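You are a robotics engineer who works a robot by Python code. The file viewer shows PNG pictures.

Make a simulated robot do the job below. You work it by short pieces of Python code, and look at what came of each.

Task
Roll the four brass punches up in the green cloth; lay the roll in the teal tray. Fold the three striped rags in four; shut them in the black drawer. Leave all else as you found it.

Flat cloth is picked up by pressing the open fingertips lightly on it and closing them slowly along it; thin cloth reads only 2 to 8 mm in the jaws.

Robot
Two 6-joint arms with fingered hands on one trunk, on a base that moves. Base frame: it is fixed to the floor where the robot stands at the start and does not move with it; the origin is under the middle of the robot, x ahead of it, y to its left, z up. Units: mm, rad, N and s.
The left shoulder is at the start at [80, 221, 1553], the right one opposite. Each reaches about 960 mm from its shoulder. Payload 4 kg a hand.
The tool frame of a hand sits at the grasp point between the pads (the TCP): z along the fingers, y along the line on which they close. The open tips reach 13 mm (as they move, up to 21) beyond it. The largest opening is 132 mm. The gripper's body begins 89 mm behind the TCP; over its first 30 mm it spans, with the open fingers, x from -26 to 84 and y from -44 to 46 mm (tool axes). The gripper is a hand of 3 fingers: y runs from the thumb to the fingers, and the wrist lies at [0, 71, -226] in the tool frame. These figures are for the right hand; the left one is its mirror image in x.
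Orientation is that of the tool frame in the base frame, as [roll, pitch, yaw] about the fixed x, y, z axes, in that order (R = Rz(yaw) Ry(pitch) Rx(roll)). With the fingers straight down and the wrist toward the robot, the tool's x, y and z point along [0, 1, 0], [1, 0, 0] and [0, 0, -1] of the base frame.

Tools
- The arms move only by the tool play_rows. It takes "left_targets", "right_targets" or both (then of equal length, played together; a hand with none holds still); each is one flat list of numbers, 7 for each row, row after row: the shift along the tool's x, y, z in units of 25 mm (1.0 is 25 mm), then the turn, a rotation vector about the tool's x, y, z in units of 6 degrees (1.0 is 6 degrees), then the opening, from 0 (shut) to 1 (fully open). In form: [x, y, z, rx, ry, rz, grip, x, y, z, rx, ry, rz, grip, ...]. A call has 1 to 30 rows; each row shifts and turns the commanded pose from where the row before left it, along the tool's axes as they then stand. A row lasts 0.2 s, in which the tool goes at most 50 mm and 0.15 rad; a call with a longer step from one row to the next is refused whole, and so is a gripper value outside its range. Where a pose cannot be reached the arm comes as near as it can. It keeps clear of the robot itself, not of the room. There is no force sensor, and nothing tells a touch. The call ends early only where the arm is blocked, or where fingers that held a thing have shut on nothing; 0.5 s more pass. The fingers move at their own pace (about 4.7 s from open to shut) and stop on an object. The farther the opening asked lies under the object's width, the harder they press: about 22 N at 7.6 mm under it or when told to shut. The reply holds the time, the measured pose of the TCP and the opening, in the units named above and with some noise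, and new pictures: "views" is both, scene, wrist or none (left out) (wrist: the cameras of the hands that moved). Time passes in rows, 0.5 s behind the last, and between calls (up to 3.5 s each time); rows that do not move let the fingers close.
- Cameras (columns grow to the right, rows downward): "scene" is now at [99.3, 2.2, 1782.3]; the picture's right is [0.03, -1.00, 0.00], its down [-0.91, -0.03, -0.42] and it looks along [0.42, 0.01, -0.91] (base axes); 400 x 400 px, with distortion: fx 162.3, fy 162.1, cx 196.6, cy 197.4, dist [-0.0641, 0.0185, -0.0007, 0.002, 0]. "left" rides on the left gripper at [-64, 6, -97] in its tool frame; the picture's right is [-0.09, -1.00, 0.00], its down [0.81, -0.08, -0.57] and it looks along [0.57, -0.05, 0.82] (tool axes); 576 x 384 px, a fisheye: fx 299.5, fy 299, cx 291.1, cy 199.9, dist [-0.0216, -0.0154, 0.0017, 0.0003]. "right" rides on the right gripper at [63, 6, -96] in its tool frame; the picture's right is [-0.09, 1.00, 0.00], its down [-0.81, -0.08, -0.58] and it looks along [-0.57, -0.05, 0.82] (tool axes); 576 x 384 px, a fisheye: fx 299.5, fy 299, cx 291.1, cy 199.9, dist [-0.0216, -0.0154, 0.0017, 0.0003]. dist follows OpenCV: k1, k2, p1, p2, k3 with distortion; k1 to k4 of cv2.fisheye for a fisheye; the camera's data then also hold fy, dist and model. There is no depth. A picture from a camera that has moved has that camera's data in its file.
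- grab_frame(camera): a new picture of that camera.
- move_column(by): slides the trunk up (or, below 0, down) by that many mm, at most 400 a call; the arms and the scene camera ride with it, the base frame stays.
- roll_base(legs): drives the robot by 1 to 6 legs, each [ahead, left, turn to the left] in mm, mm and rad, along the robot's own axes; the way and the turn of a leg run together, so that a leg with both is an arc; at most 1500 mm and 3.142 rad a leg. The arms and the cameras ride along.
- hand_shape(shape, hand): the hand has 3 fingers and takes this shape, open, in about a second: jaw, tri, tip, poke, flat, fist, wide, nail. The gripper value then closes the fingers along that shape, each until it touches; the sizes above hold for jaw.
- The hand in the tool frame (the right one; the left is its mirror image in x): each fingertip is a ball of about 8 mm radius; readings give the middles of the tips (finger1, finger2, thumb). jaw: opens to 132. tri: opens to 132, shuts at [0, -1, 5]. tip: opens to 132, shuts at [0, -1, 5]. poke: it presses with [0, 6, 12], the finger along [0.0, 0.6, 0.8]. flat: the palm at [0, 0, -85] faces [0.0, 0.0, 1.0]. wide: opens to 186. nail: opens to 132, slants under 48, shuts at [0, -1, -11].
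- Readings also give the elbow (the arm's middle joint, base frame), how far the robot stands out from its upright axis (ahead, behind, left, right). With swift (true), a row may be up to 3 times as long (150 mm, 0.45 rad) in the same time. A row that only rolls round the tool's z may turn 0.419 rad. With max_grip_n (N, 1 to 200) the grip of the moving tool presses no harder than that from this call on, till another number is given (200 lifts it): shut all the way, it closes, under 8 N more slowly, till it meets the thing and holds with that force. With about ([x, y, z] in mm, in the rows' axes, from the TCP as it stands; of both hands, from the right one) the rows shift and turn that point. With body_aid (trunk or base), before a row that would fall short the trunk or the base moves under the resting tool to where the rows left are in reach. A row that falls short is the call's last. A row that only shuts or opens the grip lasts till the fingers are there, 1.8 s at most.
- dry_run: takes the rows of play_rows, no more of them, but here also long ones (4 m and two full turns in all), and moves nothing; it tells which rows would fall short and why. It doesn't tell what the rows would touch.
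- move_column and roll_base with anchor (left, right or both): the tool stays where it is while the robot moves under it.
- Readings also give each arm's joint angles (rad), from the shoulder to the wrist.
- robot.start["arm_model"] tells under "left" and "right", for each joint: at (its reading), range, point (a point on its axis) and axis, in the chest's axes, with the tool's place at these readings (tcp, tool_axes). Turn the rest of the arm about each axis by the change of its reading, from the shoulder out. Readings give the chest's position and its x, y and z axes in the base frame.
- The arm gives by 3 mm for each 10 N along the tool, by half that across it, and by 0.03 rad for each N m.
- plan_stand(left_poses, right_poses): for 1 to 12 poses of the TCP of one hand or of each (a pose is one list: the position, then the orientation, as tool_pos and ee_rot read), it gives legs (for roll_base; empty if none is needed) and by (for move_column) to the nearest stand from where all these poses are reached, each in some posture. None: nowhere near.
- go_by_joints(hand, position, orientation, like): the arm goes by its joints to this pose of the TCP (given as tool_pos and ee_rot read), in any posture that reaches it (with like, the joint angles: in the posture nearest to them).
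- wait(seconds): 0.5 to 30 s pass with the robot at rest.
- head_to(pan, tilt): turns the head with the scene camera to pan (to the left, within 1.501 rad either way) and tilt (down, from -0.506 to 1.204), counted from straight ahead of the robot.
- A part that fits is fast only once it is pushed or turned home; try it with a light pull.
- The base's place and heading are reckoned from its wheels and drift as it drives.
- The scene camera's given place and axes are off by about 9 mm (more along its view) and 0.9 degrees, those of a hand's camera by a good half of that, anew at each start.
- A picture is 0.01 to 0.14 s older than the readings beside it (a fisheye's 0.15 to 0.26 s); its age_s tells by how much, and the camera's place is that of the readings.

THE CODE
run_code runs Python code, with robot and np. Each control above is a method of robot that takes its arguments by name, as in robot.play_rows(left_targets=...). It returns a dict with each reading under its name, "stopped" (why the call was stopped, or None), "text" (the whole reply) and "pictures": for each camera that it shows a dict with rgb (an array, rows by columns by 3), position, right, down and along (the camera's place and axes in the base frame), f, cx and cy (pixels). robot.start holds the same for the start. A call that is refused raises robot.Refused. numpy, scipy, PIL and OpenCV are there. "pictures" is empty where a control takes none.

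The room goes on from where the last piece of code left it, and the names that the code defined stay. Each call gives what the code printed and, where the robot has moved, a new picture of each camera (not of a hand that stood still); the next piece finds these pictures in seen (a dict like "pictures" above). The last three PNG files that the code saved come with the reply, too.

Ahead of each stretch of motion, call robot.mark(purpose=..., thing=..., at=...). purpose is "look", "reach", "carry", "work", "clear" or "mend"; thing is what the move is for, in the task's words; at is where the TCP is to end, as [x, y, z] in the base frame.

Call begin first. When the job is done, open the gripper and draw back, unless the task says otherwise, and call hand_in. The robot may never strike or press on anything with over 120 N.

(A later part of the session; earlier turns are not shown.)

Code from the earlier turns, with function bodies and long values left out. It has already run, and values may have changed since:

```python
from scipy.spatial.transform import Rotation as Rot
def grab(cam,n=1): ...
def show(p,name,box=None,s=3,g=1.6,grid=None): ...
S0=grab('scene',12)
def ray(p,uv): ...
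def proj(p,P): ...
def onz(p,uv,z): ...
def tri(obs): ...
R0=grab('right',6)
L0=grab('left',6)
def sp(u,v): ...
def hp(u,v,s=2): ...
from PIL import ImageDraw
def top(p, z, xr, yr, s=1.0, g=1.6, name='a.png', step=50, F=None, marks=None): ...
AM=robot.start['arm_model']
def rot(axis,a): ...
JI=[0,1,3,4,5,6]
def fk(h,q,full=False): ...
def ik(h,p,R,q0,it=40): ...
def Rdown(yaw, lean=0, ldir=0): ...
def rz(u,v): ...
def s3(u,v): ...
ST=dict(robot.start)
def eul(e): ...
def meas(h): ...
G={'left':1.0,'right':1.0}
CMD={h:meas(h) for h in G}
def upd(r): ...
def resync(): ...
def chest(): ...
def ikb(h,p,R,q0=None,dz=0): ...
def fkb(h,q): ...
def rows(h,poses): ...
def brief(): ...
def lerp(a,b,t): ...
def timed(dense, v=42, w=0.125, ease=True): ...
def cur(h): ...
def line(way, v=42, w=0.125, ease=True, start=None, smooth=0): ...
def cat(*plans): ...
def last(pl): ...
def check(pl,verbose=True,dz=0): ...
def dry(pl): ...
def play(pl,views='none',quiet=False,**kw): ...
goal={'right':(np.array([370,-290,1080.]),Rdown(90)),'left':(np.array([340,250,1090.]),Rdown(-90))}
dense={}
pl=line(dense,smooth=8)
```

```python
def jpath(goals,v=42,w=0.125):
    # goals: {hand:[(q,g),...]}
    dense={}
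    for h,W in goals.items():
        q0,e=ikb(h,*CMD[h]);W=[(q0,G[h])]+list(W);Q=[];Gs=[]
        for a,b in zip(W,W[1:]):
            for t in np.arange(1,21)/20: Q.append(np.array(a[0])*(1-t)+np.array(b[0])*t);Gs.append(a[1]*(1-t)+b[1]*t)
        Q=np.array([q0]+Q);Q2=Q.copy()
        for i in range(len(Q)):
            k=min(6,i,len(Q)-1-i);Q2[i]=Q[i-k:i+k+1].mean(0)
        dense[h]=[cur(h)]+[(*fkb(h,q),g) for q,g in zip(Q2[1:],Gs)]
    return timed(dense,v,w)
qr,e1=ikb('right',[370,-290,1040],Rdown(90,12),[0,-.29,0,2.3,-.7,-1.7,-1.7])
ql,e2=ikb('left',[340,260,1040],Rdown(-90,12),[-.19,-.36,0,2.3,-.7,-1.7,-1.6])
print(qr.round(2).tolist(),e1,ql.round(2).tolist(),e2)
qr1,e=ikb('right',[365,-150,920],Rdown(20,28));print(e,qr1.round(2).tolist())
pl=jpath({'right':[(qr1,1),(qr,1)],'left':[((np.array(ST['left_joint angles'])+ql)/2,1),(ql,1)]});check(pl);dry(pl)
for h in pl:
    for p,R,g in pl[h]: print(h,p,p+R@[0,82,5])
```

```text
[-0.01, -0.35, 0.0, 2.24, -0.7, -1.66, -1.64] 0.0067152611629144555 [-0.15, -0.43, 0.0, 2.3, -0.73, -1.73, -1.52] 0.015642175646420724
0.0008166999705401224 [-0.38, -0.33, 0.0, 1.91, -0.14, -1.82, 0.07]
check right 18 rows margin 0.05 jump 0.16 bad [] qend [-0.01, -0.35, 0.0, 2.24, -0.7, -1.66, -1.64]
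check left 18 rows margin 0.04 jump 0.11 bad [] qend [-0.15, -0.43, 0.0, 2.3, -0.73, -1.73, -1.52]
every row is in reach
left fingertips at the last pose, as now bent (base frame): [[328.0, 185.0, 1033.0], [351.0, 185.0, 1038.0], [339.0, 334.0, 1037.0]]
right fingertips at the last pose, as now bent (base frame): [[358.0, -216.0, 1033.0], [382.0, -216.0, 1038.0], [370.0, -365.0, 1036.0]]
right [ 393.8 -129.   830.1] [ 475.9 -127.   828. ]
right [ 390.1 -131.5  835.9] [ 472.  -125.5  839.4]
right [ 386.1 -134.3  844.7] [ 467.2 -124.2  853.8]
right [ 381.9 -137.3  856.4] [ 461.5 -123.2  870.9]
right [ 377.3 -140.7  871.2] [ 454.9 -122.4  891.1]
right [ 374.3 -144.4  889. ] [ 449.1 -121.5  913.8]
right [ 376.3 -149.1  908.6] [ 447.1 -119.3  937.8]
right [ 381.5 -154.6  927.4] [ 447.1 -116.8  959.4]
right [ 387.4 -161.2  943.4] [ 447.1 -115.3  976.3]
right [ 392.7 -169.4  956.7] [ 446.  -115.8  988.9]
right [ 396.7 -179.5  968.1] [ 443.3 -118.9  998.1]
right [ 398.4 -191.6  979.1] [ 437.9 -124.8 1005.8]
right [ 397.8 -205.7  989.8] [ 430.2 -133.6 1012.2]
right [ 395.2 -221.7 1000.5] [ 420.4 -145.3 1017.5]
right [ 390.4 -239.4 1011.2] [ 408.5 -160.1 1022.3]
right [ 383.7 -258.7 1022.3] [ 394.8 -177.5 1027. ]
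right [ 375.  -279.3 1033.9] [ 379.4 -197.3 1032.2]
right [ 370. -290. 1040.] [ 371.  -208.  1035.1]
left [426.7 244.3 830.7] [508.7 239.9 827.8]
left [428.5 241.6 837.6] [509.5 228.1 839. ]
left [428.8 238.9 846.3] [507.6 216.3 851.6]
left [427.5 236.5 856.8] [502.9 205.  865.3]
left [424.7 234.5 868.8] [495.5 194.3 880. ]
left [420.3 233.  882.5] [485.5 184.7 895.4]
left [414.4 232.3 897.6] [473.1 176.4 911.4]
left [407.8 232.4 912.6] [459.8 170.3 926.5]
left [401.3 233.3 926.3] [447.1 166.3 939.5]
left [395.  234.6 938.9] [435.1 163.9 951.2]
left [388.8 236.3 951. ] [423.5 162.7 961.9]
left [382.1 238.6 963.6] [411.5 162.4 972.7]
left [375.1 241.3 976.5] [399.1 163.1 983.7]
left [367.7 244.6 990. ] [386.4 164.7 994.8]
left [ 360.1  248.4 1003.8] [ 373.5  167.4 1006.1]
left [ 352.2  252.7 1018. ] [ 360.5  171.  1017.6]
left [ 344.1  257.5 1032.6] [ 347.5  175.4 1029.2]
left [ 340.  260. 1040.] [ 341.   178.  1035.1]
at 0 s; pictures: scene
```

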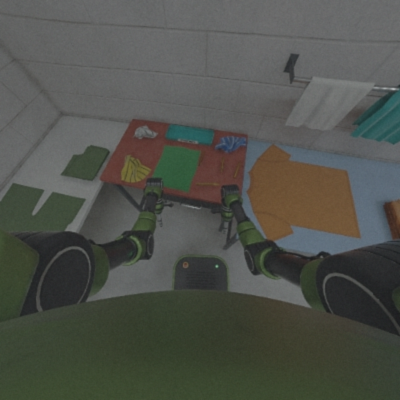

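```python
robot.mark(purpose='reach',thing='brass punches',at=[660,-80,1040])
if play(pl):
    r=upd(robot.roll_base(legs=[[90,190,-0.12],[229,126,-0.055]]));print(r['text']);resync()
```

```text
left [ 339.4  259.  1040. ] err [-0.6 -1.  -0. ] rot 0.1 gap 131.8 q [-0.15, -0.44, 0.0, 2.3, -0.73, -1.74, -1.51]
right [ 369.6 -290.1 1040.2] err [-0.4 -0.1  0.2] rot 0.3 gap 131.8 q [-0.0, -0.36, 0.0, 2.25, -0.7, -1.66, -1.64]
t 4.1 chest z 1553.2 stopped None
time: 7.8
left_tool_pos: [731.0, 472.3, 1039.4]
left_ee_rot: [3.14, -0.208, -0.174]
left_finger_gap: 131.8
left_shape: jaw
left_fingertips: [[-12.3, 73.9, 4.9], [11.7, 74.3, 5.1], [0.4, -74.8, 3.8]]
left_joint angles: [-0.15, -0.435, 0.0, 2.304, -0.731, -1.735, -1.515]
left_elbow: [349.9, 520.0, 1197.0]
right_tool_pos: [663.3, -74.3, 1039.6]
right_ee_rot: [-3.142, 0.206, 2.962]
right_finger_gap: 131.8
right_shape: jaw
right_fingertips: [[12.1, 74.7, 5.5], [-12.0, 73.8, 5.3], [0.0, -75.6, 3.7]]
right_joint angles: [-0.005, -0.351, 0.0, 2.246, -0.702, -1.663, -1.642]
right_elbow: [297.0, 62.0, 1188.0]
trunk travel left (down, up): [-806.0, 34.0]
robot x, y, heading: [348.1, 273.9, -0.18]
stands out: [390.0, 290.0, 350.0, 380.0]
chest position: [352.6, 277.4, 1553.2]
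chest axes: [[0.984, -0.178, -0.0022], [0.178, 0.984, -0.0008], [0.0023, 0.0004, 1.0]]
head pan, tilt: [0.028, 1.14]
at 8 s; pictures: scene, right, left
```

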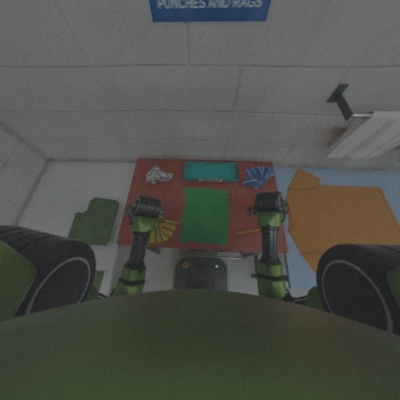

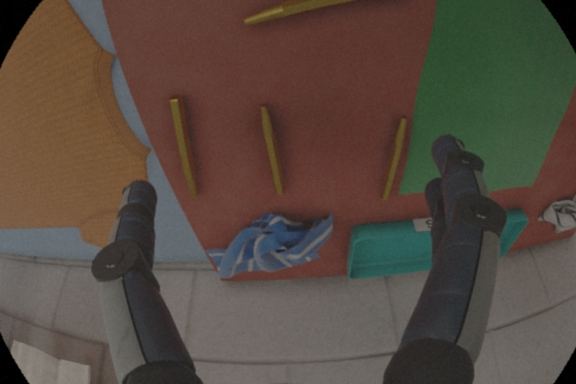

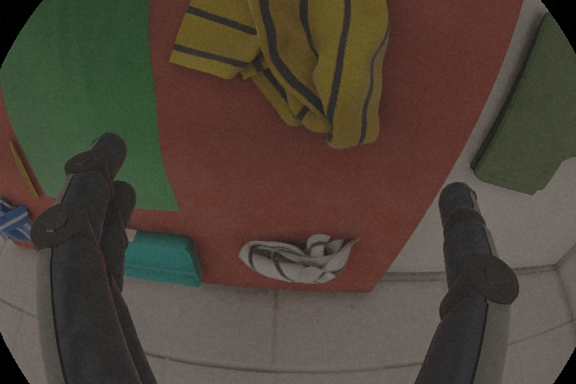

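```python
WO=np.array([348.1,273.9,0]);WR=rot([0,0,1],-0.18)
def toW(p): return (np.array(p,float)-WO)@WR
def toB(p): return np.array(p,float)@WR.T+WO
def meas(h): return toW(ST[h+'_tool_pos']),WR.T@eul(ST[h+'_ee_rot'])
def chest(): return toW(ST['chest position']),WR.T@np.array(ST['chest axes'],float).T
def picW(p):
    p=dict(p);p['position']=toW(p['position'])
    for k in ('right','down','along'): p[k]=np.array(p[k])@WR
    return p
def grab(cam,n=4):
    ps=[robot.grab_frame(camera=cam)['pictures'][cam] for i in range(n)]
    p=dict(ps[-1]); p['rgb']=np.mean([q['rgb'].astype(float) for q in ps],axis=0)
    for k in ('position','right','down','along'): p[k]=np.mean([q[k] for q in ps],axis=0)
    return picW(p)
def mark(purpose,thing,at): robot.mark(purpose=purpose,thing=thing,at=[round(float(x)) for x in toB(at)])
resync();print(CMD)
S1=grab('scene',12);R1=grab('right',8);L1=grab('left',8)
show(R1,'a.png',None,2.2,2.2);show(L1,'b.png',None,2.2,2.2);show(S1,'c.png',(100,140,310,280),6,2.0)
```

```text
{'left': (array([ 341.2,  263.7, 1039.4]), array([[ 1. ,  0. ,  0.2],
       [ 0. , -1. , -0. ],
       [ 0.2,  0. , -1. ]])), 'right': (array([ 372.4, -286.1, 1039.6]), array([[-1. , -0. ,  0.2],
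       [-0. ,  1. ,  0. ],
       [-0.2,  0. , -1. ]]))}
at 8 s; pictures: a.png, b.png, c.png
```

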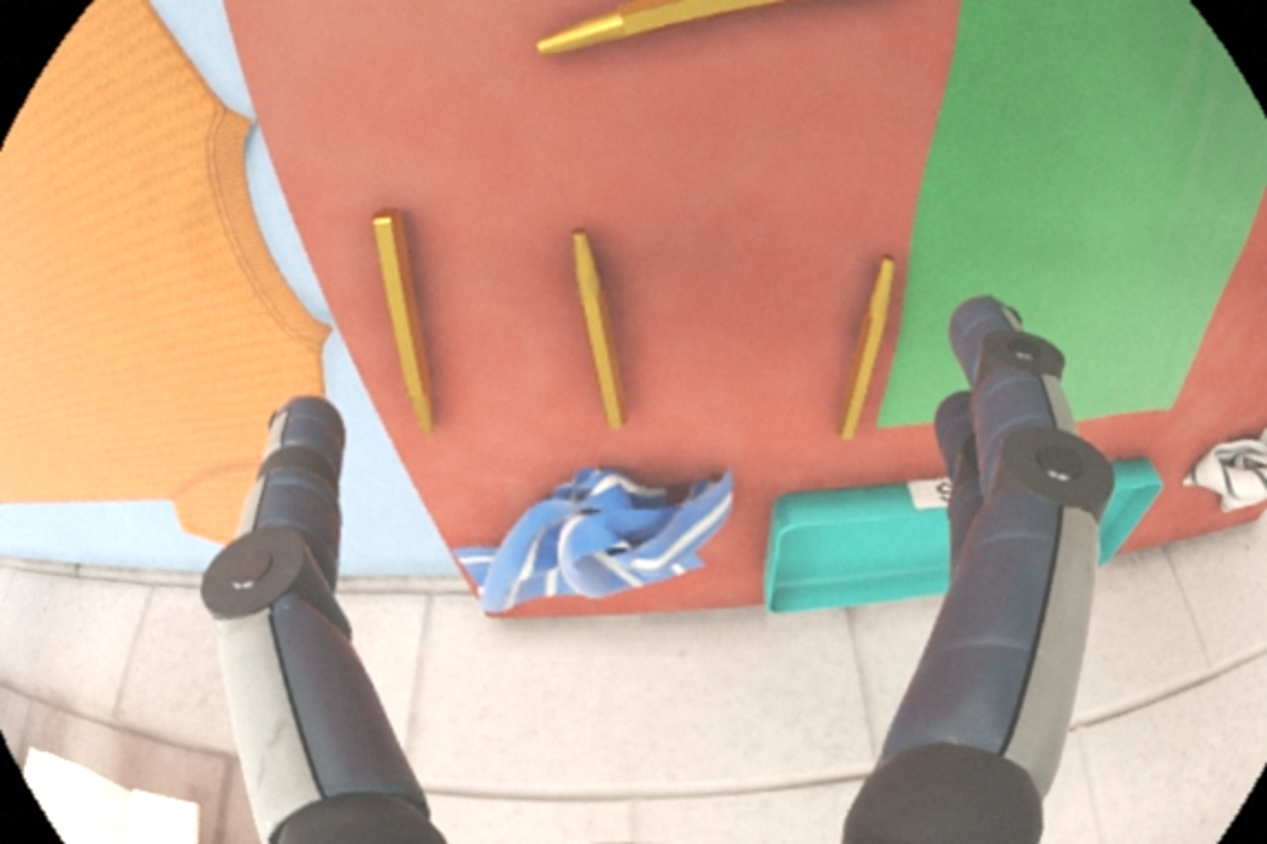

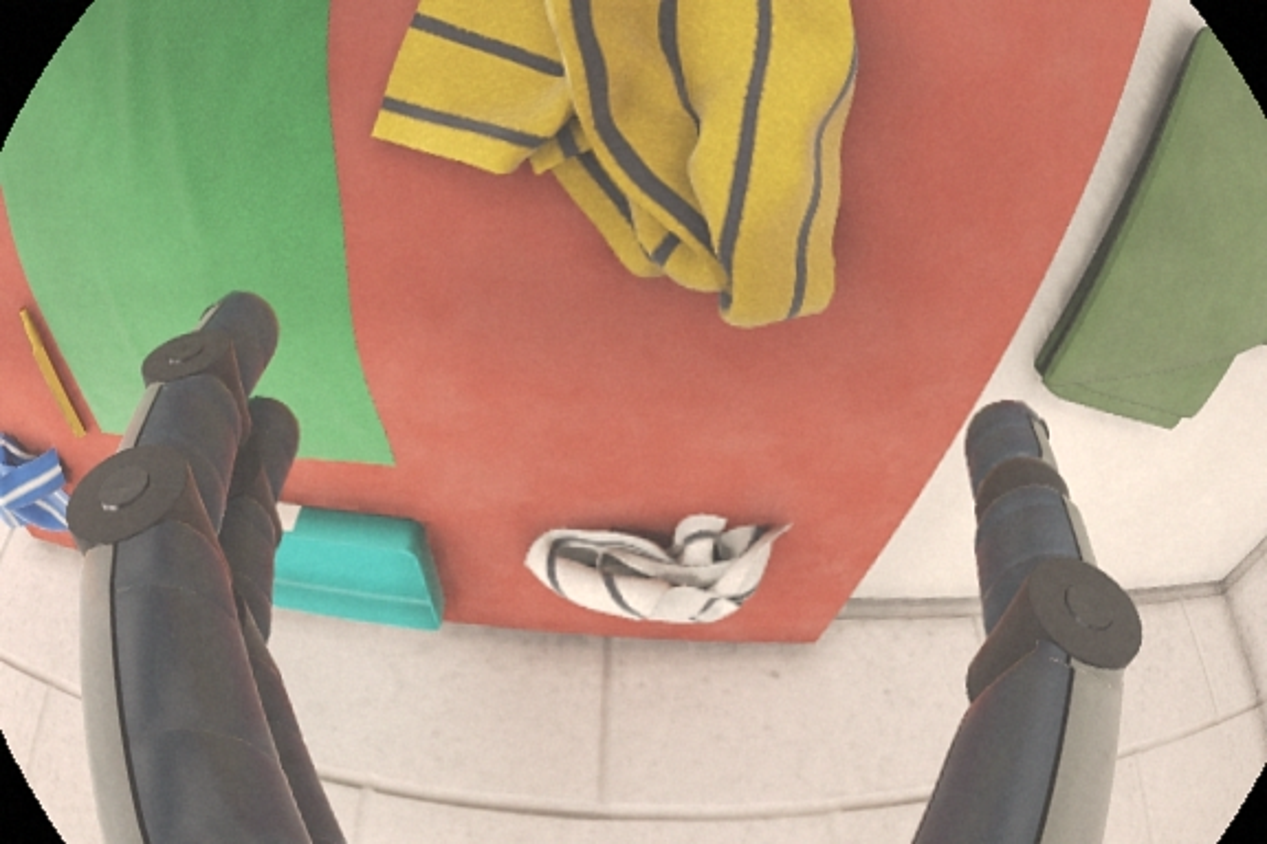

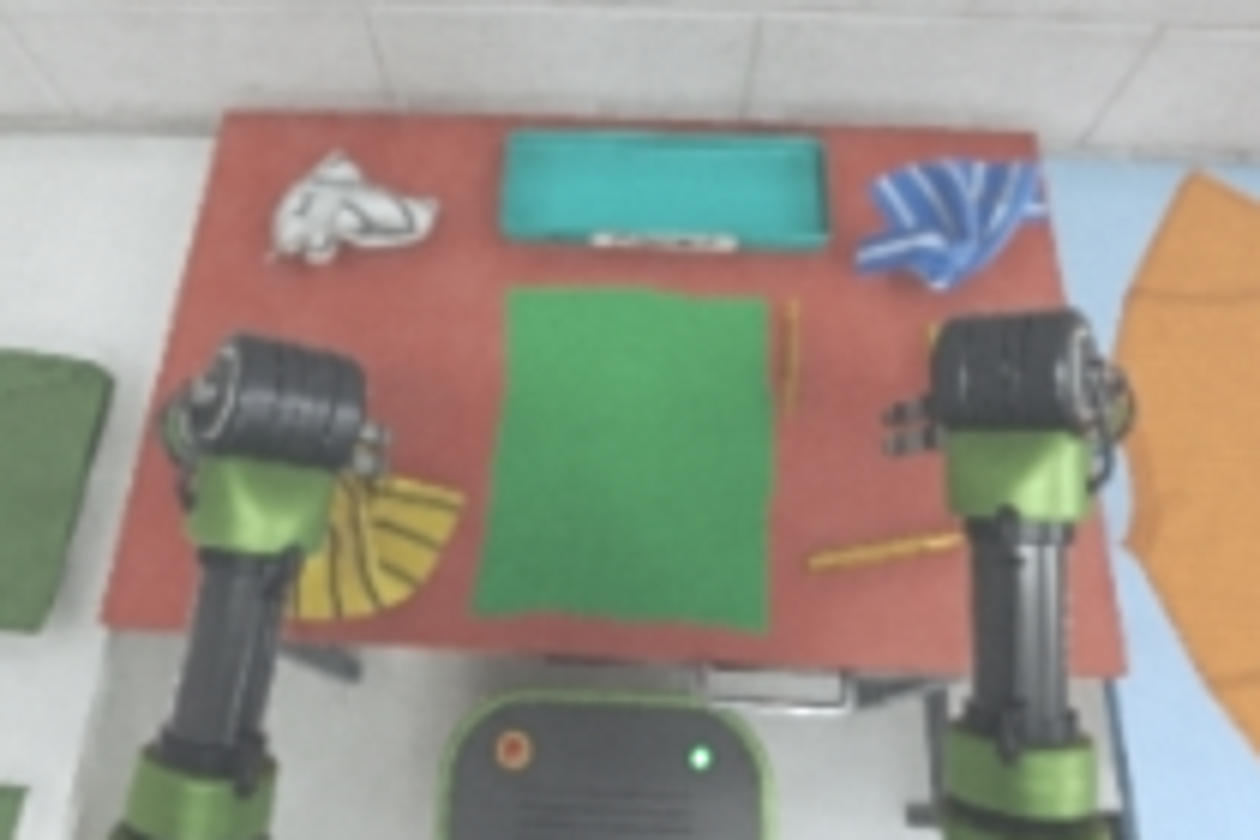

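```python
def h2(u,v): return hp(u,v,2.2)
def s6(u,v): return (100+(u+.5)/6-.5,140+(v+.5)/6-.5)
for nm,a,b,c in (('green far left',(1173,408),(395,465),(507,290)),('punch tip',(889,262),(24,311),(790,412)),('punch butt',(847,436),(80,434),(793,300))):
    print(nm,tri([(R1,h2(*a)),(L1,h2(*b))]),tri([(R1,h2(*a)),(L1,h2(*b)),(S1,s6(*c))]))
print('back right',tri([(R1,h2(487,618)),(S1,s6(1035,133))]),'back left',tri([(L1,h2(817,642)),(S1,s6(226,113))]))
print('yellow',tri([(L1,h2(372,135)),(S1,s6(466,495))]),'green far right',tri([(R1,h2(877,427)),(S1,s6(768,298))]))
Z=835
a=top(R1,Z,(150,900),(-600,600),1.0,2.2,name='a.png');b=top(L1,Z,(150,900),(-600,600),1.0,2.2,name='b.png');c=top(S1,Z,(150,900),(-600,600),1.0,2.0,name='c.png')
```

```text
green far left (array([592.5, 117.4, 846.4]), [1.1, 1.1]) (array([592.4, 110.9, 846.9]), [4.6, 6.5, 9.3])
punch tip (array([ 453.6, -171. ,  861.2]), [1.5, 1.5]) (array([ 453.7, -180.9,  862.5]), [9.2, 7.0, 12.9])
punch butt (array([ 577.6, -177.2,  862. ]), [1.5, 1.5]) (array([ 579.7, -188.4,  862.6]), [11.6, 6.9, 16.0])
back right (array([ 820.8, -488.6,  844.1]), [23.1, 23.1]) back left (array([831.3, 472.7, 838.4]), [11.7, 11.7])
yellow (array([369.2, 131.1, 827. ]), [0.5, 0.5]) green far right (array([ 567.8, -169.1,  874.9]), [10.3, 10.3])
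at 8 s; pictures: a.png, b.png, c.png
```

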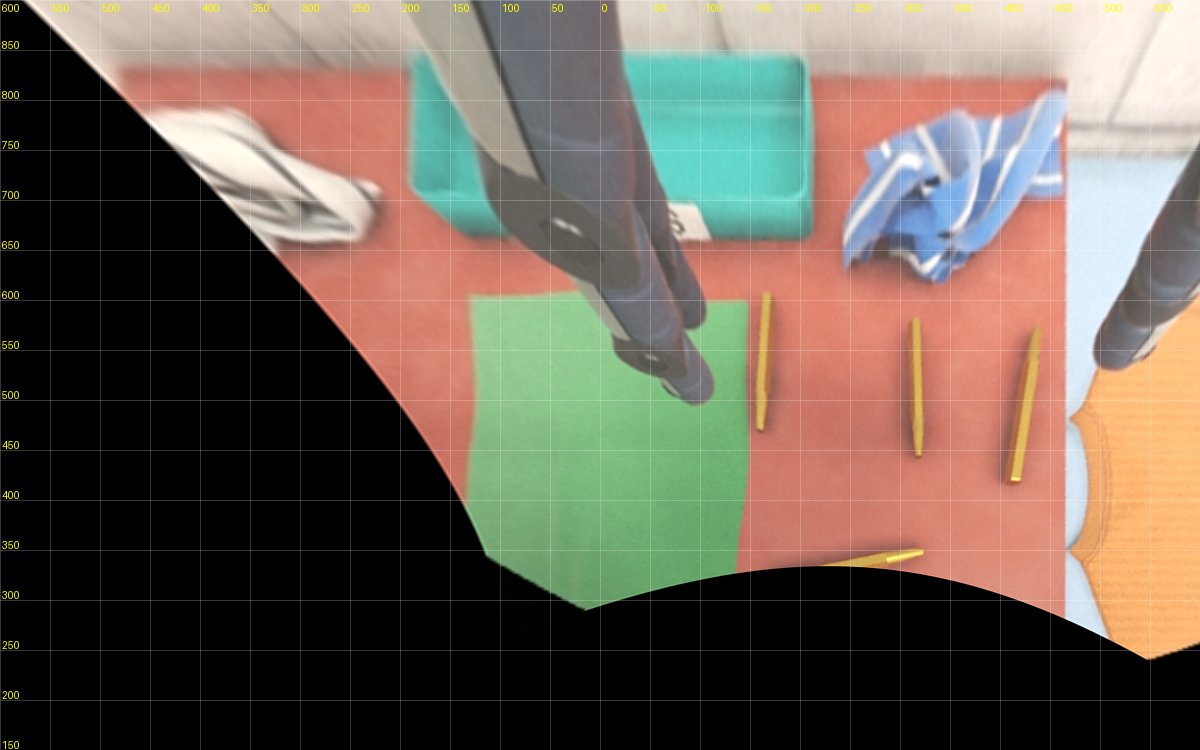

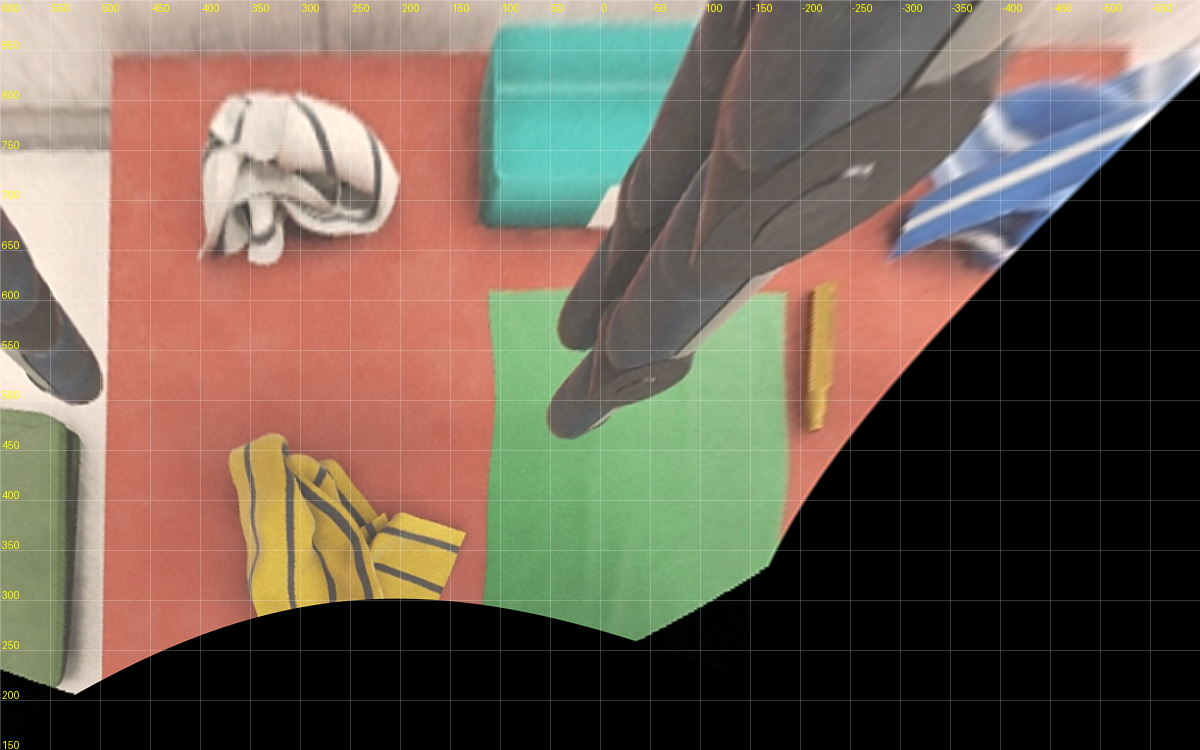

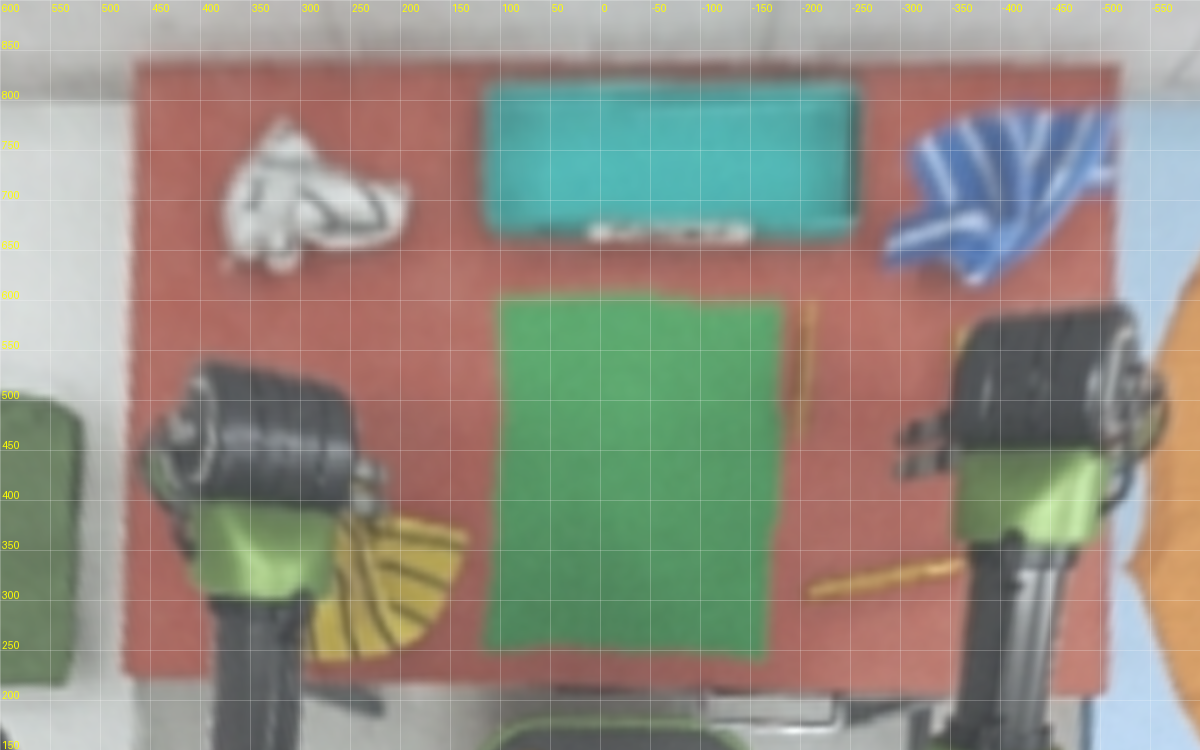

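```python
from scipy.optimize import least_squares
Z=850
P3=[onz(R1,[h2(487,618)],Z)[0],onz(L1,[h2(817,642)],Z)[0],np.array([591,118,850.]),onz(R1,[h2(877,427)],Z)[0],onz(L1,[h2(372,135)],Z+2)[0],onz(R1,[h2(847,436)],Z+5)[0],onz(R1,[h2(889,262)],Z+5)[0]]
U=[s6(1035,133),s6(226,113),s6(507,290),s6(768,298),s6(466,495),s6(793,300),s6(790,412)]
def adj(p,x):
    q=dict(p);M=np.array([p['right'],p['down'],p['along']]).T;M2=M@Rot.from_rotvec(np.radians(x[3:6])).as_matrix()
    q['position']=p['position']+M@x[:3];q['right'],q['down'],q['along']=M2.T;return q
f=lambda x:np.r_[(proj(adj(S1,x),P3)-U).ravel()/0.6,x[:3]/6,x[3:]/0.7]
XS=least_squares(f,np.zeros(6)).x;print(XS,f(XS)*.6)
S1c=adj(S1,XS)
print('cloth',onz(S1c,[s6(472,614),s6(766,632),s6(768,298),s6(507,290)],Z))
print('table',onz(S1c,[s6(103,626),s6(1127,675),s6(1035,133),s6(226,113)],Z))
print('near punch',onz(S1c,[s6(808,566),s6(960,540)],Z+5),onz(R1,[h2(540,48),h2(740,2)],Z+5))
for a,b in (((889,262),(847,436)),((579,234),(616,425)),((386,214),(427,432))):
    e=onz(R1,[h2(*a),h2(*b)],Z+5);print(e.mean(0),np.linalg.norm(e[1]-e[0]).round(),np.degrees(np.arctan2(*(e[1]-e[0])[1::-1])).round(1))
for p,yw,ln in (((325,-250,862),11,0),((325,-250,862),11,5),((350,-15,864),0,0),((350,-15,864),0,6),((350,-15,864),180,0),((480,-415,862),82,0),((500,-315,862),90,0),((520,-165,862),88,0)):
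    for dz in (0,34):
        q,e=ikb('right',p,Rdown(yw,ln),[0,0,0,1.3,0,-1.8,-np.radians(yw)*.8],dz);print(p,yw,ln,dz,round(e,1),q.round(2).tolist())
```

```text
[ 2.6 -3.6 17.9 -0.4 -1.5  0. ] [-1.3  1.5 -0.1  0.3  0.9 -0.7  0.2  0.2  0.9 -0.1 -0.5 -0.5 -0.2 -0.8  0.3 -0.4  1.8 -0.4 -1.3  0. ]
cloth [[ 247.   132.5  850. ]
 [ 240.4 -138.3  850. ]
 [ 583.8 -152.6  850. ]
 [ 585.7  123.5  850. ]]
table [[ 219.3  482.3  850. ]
 [ 210.3 -463.8  850. ]
 [ 806.2 -468.2  850. ]
 [ 813.7  476.2  850. ]]
near punch [[ 301.2 -178.7  855. ]
 [ 329.7 -323.5  855. ]] [[ 344.6 -319.4  855. ]
 [ 331.9 -240.2  855. ]]
[ 521.1 -171.4  855. ] 124.0 -3.2
[ 496.4 -314.5  855. ] 125.0 1.2
[ 480.3 -414.8  855. ] 145.0 -9.3
(325, -250, 862) 11 0 0 33.7 [0.06, -0.15, 0.0, 1.57, -0.19, -2.01, -0.29]
(325, -250, 862) 11 0 34 0.2 [0.06, -0.12, 0.0, 1.44, -0.18, -1.99, -0.27]
(325, -250, 862) 11 5 0 3.8 [0.07, -0.2, 0.0, 1.63, -0.18, -2.01, -0.28]
(325, -250, 862) 11 5 34 0.3 [0.07, -0.18, 0.0, 1.51, -0.17, -1.92, -0.26]
(350, -15, 864) 0 0 0 0.2 [-0.54, 0.07, 0.0, 1.34, 0.37, -2.01, 0.59]
(350, -15, 864) 0 0 34 0.0 [-0.54, 0.1, 0.0, 1.2, 0.36, -1.9, 0.55]
(350, -15, 864) 0 6 0 0.0 [-0.57, 0.01, 0.0, 1.43, 0.33, -1.94, 0.61]
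(350, -15, 864) 0 6 34 0.0 [-0.57, 0.04, 0.0, 1.29, 0.32, -1.83, 0.57]
(350, -15, 864) 180 0 0 0.0 [-0.79, -0.23, 0.0, 1.65, -0.59, -0.97, -2.12]
(350, -15, 864) 180 0 34 0.0 [-0.79, -0.2, 0.0, 1.52, -0.63, -0.89, -2.05]
(480, -415, 862) 82 0 0 0.0 [0.3, 0.17, 0.0, 1.21, -0.71, -1.32, -1.57]
(480, -415, 862) 82 0 34 0.0 [0.3, 0.21, 0.0, 1.05, -0.74, -1.23, -1.49]
(500, -315, 862) 90 0 0 0.0 [0.07, 0.14, 0.0, 1.24, -0.71, -1.39, -1.5]
(500, -315, 862) 90 0 34 0.0 [0.07, 0.18, 0.0, 1.09, -0.73, -1.3, -1.42]
(520, -165, 862) 88 0 0 0.2 [-0.27, 0.26, 0.0, 1.09, -0.66, -1.59, -1.19]
(520, -165, 862) 88 0 34 0.0 [-0.27, 0.31, 0.0, 0.91, -0.66, -1.49, -1.11]
at 8 s; pictures: none, as the robot has not moved
```

```python
mark('reach','brass punch',[330,-250,905])
upd(robot.move_column(by=33));r=upd(robot.hand_shape(shape='nail',hand='right'));resync();print(r['text'])
qh,e=ikb('right',[330,-250,905],Rdown(11,10),[0.06,-.2,0,1.6,-.18,-1.9,-.27]);print(e,qh.round(2).tolist())
pl=jpath({'right':[(qh,0.2)]},w=0.11);check(pl);dry(pl)
```

```text
time: 9.6
left_tool_pos: [729.2, 471.6, 1073.3]
left_ee_rot: [3.142, -0.209, -0.175]
left_finger_gap: 131.8
left_shape: jaw
left_fingertips: [[-12.3, 73.9, 4.9], [11.7, 74.3, 5.1], [0.4, -74.8, 3.8]]
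left_joint angles: [-0.15, -0.435, 0.0, 2.304, -0.731, -1.735, -1.513]
left_elbow: [350.0, 520.0, 1231.0]
right_tool_pos: [661.3, -74.8, 1073.0]
right_ee_rot: [-3.142, 0.208, 2.962]
right_finger_gap: 131.8
right_shape: nail
right_fingertips: [[12.1, 74.7, 5.5], [-12.0, 73.8, 5.3], [0.0, -75.6, 3.7]]
right_joint angles: [-0.003, -0.351, 0.0, 2.246, -0.702, -1.662, -1.642]
right_elbow: [296.0, 62.0, 1221.0]
trunk travel left (down, up): [-839.0, 1.0]
robot x, y, heading: [347.9, 273.8, -0.18]
stands out: [390.0, 290.0, 350.0, 380.0]
chest position: [349.9, 276.6, 1586.4]
chest axes: [[0.984, -0.1781, -0.0006], [0.1781, 0.984, 0.0], [0.0006, -0.0001, 1.0]]
head pan, tilt: [0.028, 1.14]
0.0013995237054335327 [0.07, -0.25, 0.0, 1.71, -0.17, -1.96, -0.27]
check right 14 rows margin 0.04 jump 0.11 bad [] qend [0.07, -0.25, 0.0, 1.71, -0.17, -1.96, -0.27]
every row is in reach
right fingertips at the last pose, as now bent (base frame): [[701.0, -18.0, 913.0], [702.0, -42.0, 913.0], [555.0, -32.0, 889.0]]
at 10 s; pictures: scene, right, left
```

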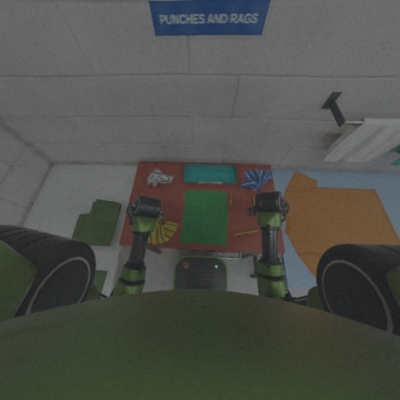

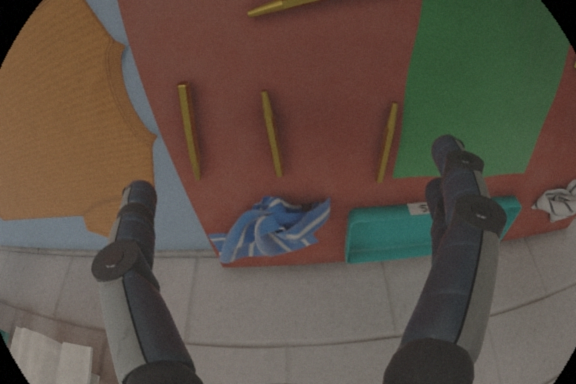

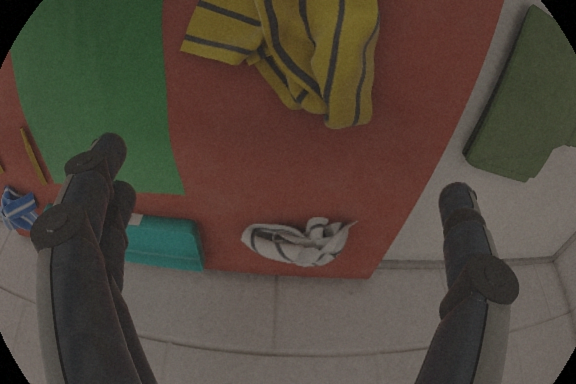

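```python
R2=grab('right',6);L2=grab('left',6);S2=grab('scene',8)
for i,P in enumerate(pl['right']): pl['right'][i]=(P[0],P[1],0.2)
play(pl);print(ST['right_fingertips'])
R3=grab('right',6);show(R3,'a.png',None,2.2,2.0);top(R3,855,(230,430),(-400,-120),4,2.0,name='b.png',step=20)
```

```text
left [ 339.6  262.8 1073.3] err [0.1 0.  0. ] rot 0.0 gap 131.8 q [-0.15, -0.44, 0.0, 2.3, -0.73, -1.74, -1.51]
right [ 330.1 -250.   905. ] err [ 0.1 -0.  -0. ] rot 0.1 gap 26.6 q [0.07, -0.26, 0.0, 1.72, -0.17, -1.96, -0.27]
t 12.9 chest z 1586.4 stopped None
[[12.9, 21.5, -10.7], [-12.0, 20.7, -10.5], [0.5, -22.4, -11.6]]
at 13 s; pictures: scene, right, a.png, b.png
```

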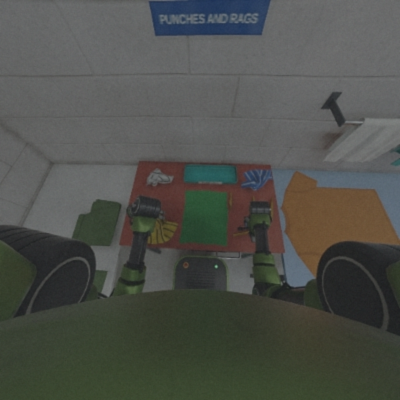

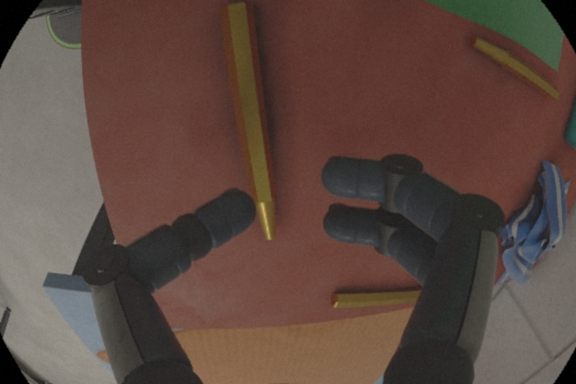

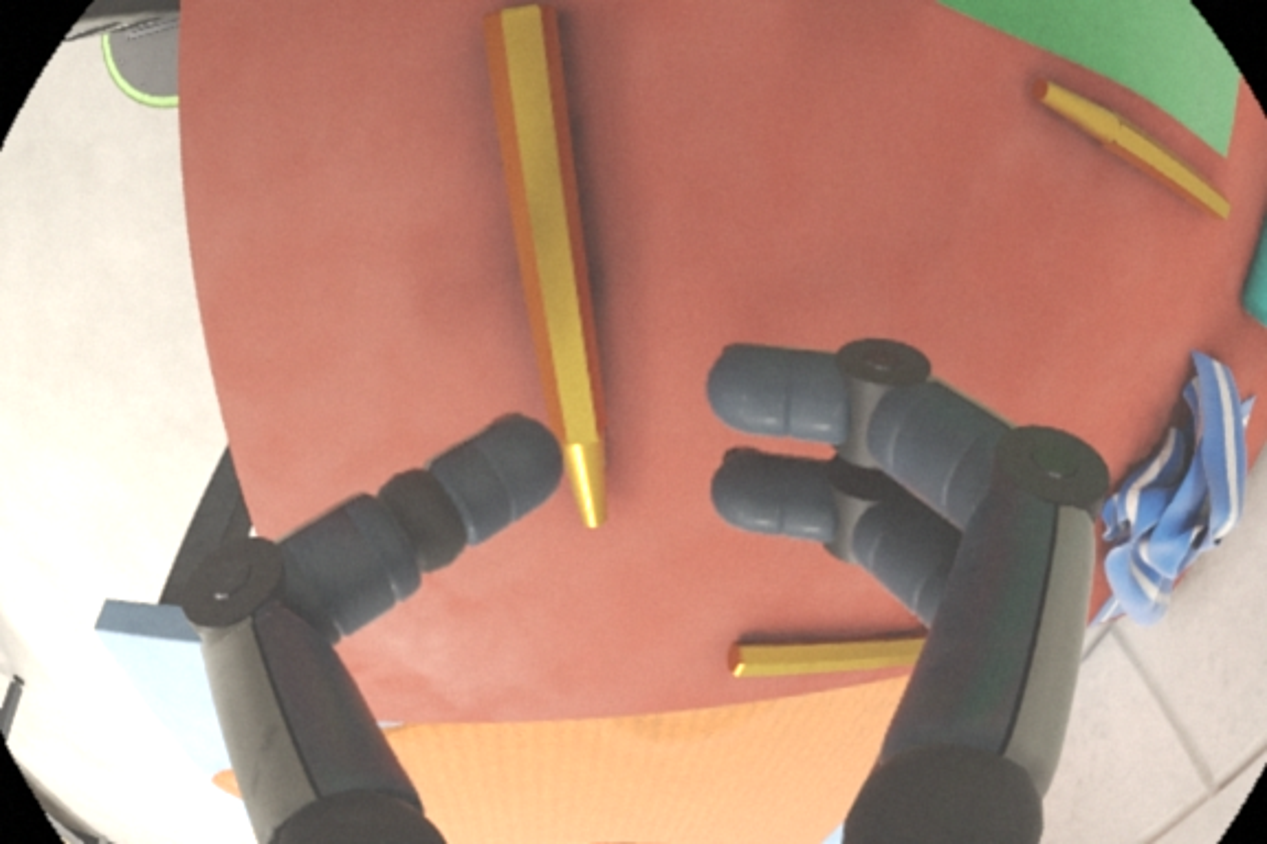

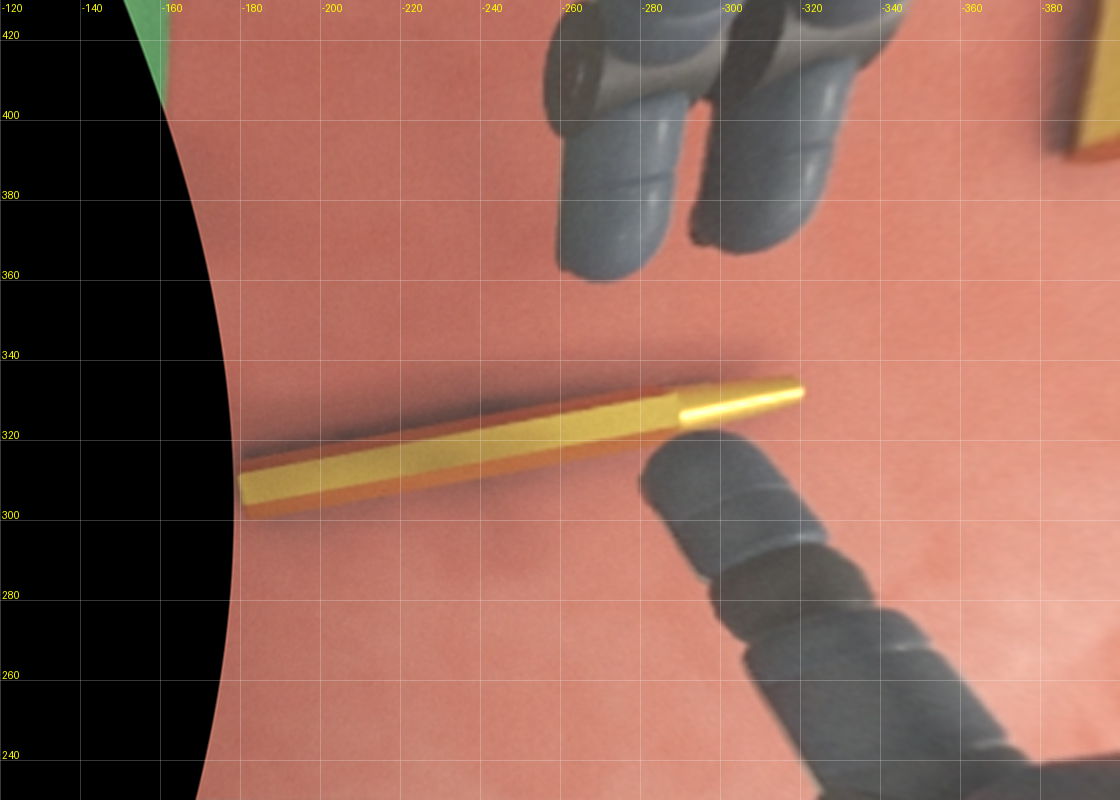

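```python
def drawtips(p,h,name,s=3,box=None,g=2.0):
    im=show(p,name,box,s,g);d=ImageDraw.Draw(im);P,R=meas(h);b=box or (0,0)
    for t in ST[h+'_fingertips']:
        X=P+R@np.array(t);uv=proj(p,X)[0];r=8/np.linalg.norm(X-p['position'])*p['f']*s
        u=(uv[0]-b[0]+.5)*s;v=(uv[1]-b[1]+.5)*s;d.ellipse([u-r,v-r,u+r,v+r],outline=(255,0,255))
    im.save(name)
drawtips(R3,'right','a.png',4,(170,130,430,280));drawtips(L2,'left','b.png',2.4,(50,100,530,280))
show(R2,'c.png',None,2.2,2.2)
```

```text
at 13 s; pictures: a.png, b.png, c.png
```

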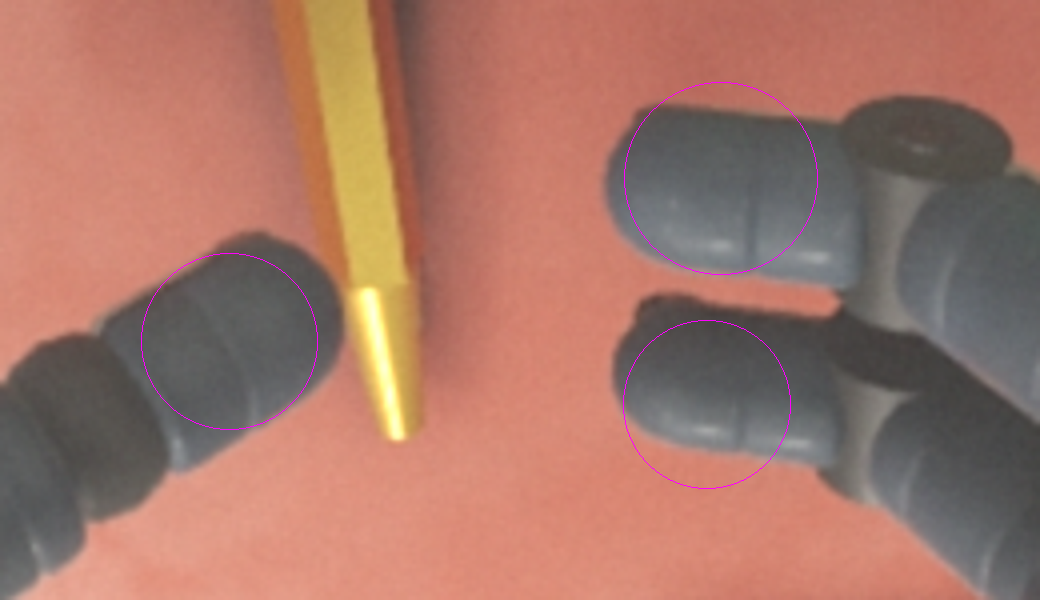

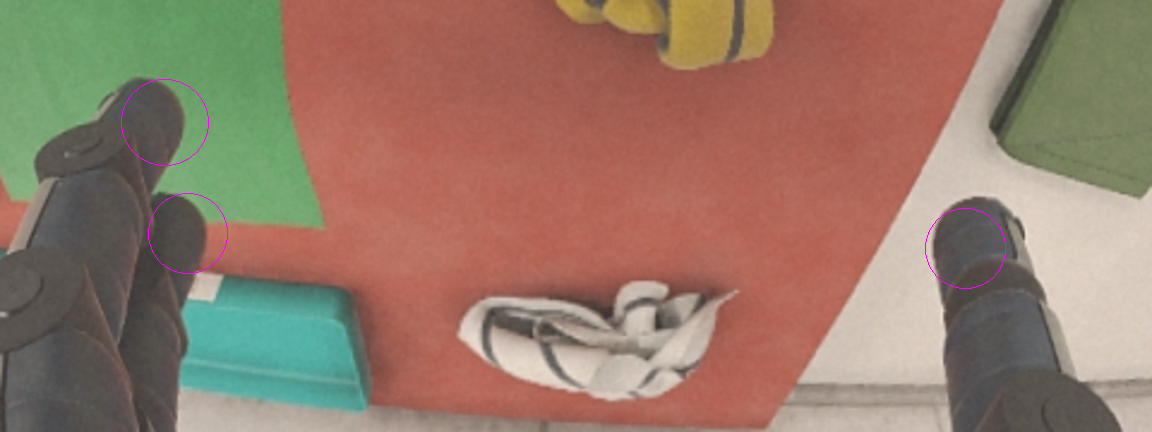

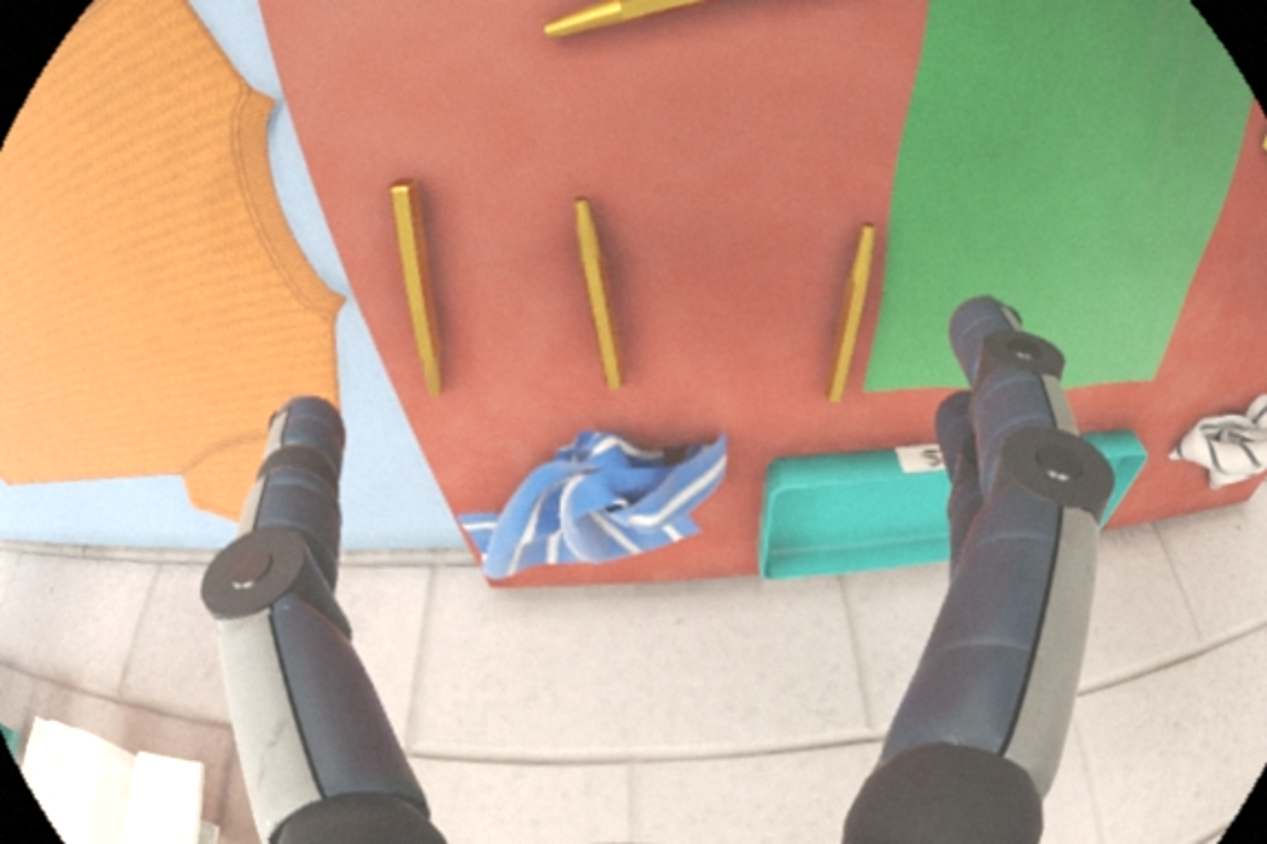

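```python
def cr(u,v,s,b): return (b[0]+(u+.5)/s-.5,b[1]+(v+.5)/s-.5)
feats=[(6,[(R1,'r',h2(540,48)),(R2,'r',h2(547,32)),(R3,'r',h2(594,524))]),
(5,[(R1,'r',h2(889,260)),(R2,'r',h2(868,227)),(R3,'r',h2(1042,92)),(L1,'l',h2(24,311))]),
(9,[(R1,'r',h2(847,437)),(R2,'r',h2(835,401)),(R3,'r',h2(1229,210)),(L1,'l',h2(80,434))]),
(1,[(R1,'r',h2(877,427)),(R2,'r',h2(863,391)),(R3,'r',h2(1227,158))]),
(6,[(R1,'r',h2(386,214)),(R2,'r',h2(402,184)),(R3,'r',h2(736,660))]),
(1,[(R1,'r',h2(1173,408)),(R2,'r',h2(1155,380)),(L1,'l',h2(395,465)),(L2,'l',cr(323,227,2.4,(50,100)))]),
(0,[(L1,'l',h2(817,642)),(L2,'l',cr(768,429,2.4,(50,100)))])]
def toolcam(sg,p):
    q=dict(p);q['position']=np.array([63,6,-96.]) if sg>0 else np.array([-64,6,-97.])
    return q
PR,RR=meas('right');PL,RL=meas('left')
def intool(p,P,R):
    q=dict(p);q['position']=R.T@(p['position']-P)
    for k in ('right','down','along'): q[k]=R.T@p[k]
    return q
TC={'r':intool(R3,PR,RR),'l':intool(L2,PL,RL)};print(TC['r']['position'],TC['l']['position'])
tips=[('r',(0,-75,4),h2(307,433)),('r',(12,74,5),h2(985,333)),('r',(-12,74,5),h2(968,425)),
('r',(0,-22,-11),cr(262,325,4,(170,130))),('r',(12,21,-10.6),cr(690,190,4,(170,130))),('r',(-12,21,-10.6),cr(690,378,4,(170,130))),
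('l',(-12,74,5),cr(145,118,2.4,(50,100))),('l',(12,74,5),cr(170,232,2.4,(50,100))),('l',(0,-75,4),cr(972,238,2.4,(50,100)))]
def res(x):
    X={'r':x[:6],'l':x[6:12]};z=x[12];o=[]
    for i,(dz,ob) in enumerate(feats):
        P=np.r_[x[13+2*i:15+2*i],z+dz]
        for p,c,uv in ob: o+=list((proj(adj(p,X[c]),P)[0]-uv)/1.0)
    for c,P,uv in tips: o+=list((proj(adj(TC[c],X[c]),P)[0]-uv)/5)
    for c in X: o+=list(X[c][:3]/3)+list(X[c][3:]/0.4)
    return np.array(o)
x0=np.r_[np.zeros(12),850,np.concatenate([onz(ob[0][0],[ob[0][2]],850)[0][:2] for dz,ob in feats])]
sol=least_squares(res,x0);x=sol.x;print(x[:6],x[6:12],x[12]);print(res(x));print(np.sqrt(np.diag(np.linalg.inv(sol.jac.T@sol.jac)))[:13]);print(x[13:].reshape(-1,2))
XC={'right':x[:6],'left':x[6:12],'scene':XS};Z=x[12]
print(onz(adj(R3,XC['right']),[h2(521,8),h2(582,443)],Z+12))
```

```text
[ 63.5   7.  -95.3] [-64.5   5.6 -96.4]
[  1.2   0.  -14.4   0.1  -0.   -0.2] [1.2 0.6 2.8 0.2 0.1 0.4] 851.926696040238
[-0.9 -2.   1.1  0.3  1.2  0.5 -1.1 -0.9  0.2  0.9  0.3 -0.4  0.5 -0.6 -0.6  0.1 -0.1  0.3 -0.5 -0.7 -0.3  0.4 -0.9 -0.2 -0.1  0.6 -0.2 -0.8 -1.1 -1.6  1.5
  0.1  1.3  1.4  0.5  0.3 -0.1  0.5 -0.9 -0.5  0.7  0.1  0.1  0.4 -0.1 -0.4 -0.1  1.  -0.3  0.9 -0.4  1.1 -0.4  0.5 -0.8  0.6 -0.8  0.8  0.4  0.4  0.5  0.4
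 -0.4  0.4  0.4  0.  -4.8  0.2 -0.1 -0.5  0.4  0.2  0.9  0.4  0.2  0.9]
[0.9 1.  1.4 0.2 0.3 0.2 1.6 1.4 1.9 0.3 0.3 0.2 1.9]
[[ 333.2 -319.5]
 [ 450.5 -164.9]
 [ 576.4 -172.6]
 [ 577.3 -150.7]
 [ 399.3 -405.5]
 [ 582.1  122.7]
 [ 806.8  475.4]]
[[ 305.8 -171.7  863.9]
 [ 326.2 -283.   863.9]]
at 13 s; pictures: none, as the robot has not moved
```

```python
def res2(x):
    o=res(x);o[-10]*=3/8;o[-4]*=3/8;return o
sol=least_squares(res2,x);x=sol.x;print(x[:13],x[13:].reshape(-1,2))
XC={'right':x[:6],'left':x[6:12],'scene':XS};Z=x[12]
def look(cam,n=4): return adj(grab(cam,n),XC[cam])
b=onz(adj(R3,XC['right']),[h2(521,8)],Z+12)[0];t=np.r_[x[13:15],0];c=b*.56+t*.44;print(c)
mark('reach','brass punch',[c[0],c[1],Z])
pl=line({'right':[([c[0],c[1],Z+25],Rdown(10.5,4),0.2),([c[0],c[1],Z-2],Rdown(10.5,1),0.2)]},v=14,smooth=6);check(pl);play(pl)
print(ST['right_fingertips'])
```

```text
[  1.1   0.2 -17.8  -0.1  -0.1  -0.1   1.4   0.5   3.6   0.   -0.    0.3 853.8] [[ 332.2 -319.7]
 [ 450.4 -164.2]
 [ 577.2 -172.1]
 [ 578.1 -150.2]
 [ 398.6 -406.4]
 [ 582.2  123.1]
 [ 805.6  473.9]]
[ 317.  -236.2  484.9]
check right 6 rows margin 0.02 jump 0.06 bad [] qend [0.02, -0.14, 0.0, 1.43, -0.14, -1.96, -0.21]
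left [ 339.8  262.8 1073.2] err [ 0.3  0.1 -0.1] rot 0.0 gap 131.8 q [-0.15, -0.44, 0.0, 2.3, -0.73, -1.74, -1.51]
right [ 317.  -235.8  851.6] err [ 0.1  0.3 -0.2] rot 0.2 gap 26.6 q [0.02, -0.15, 0.0, 1.44, -0.14, -1.96, -0.2]
t 14.5 chest z 1586.4 stopped None
[[12.9, 21.5, -10.7], [-12.0, 20.7, -10.5], [0.5, -22.4, -11.6]]
at 14 s; pictures: scene, right
```

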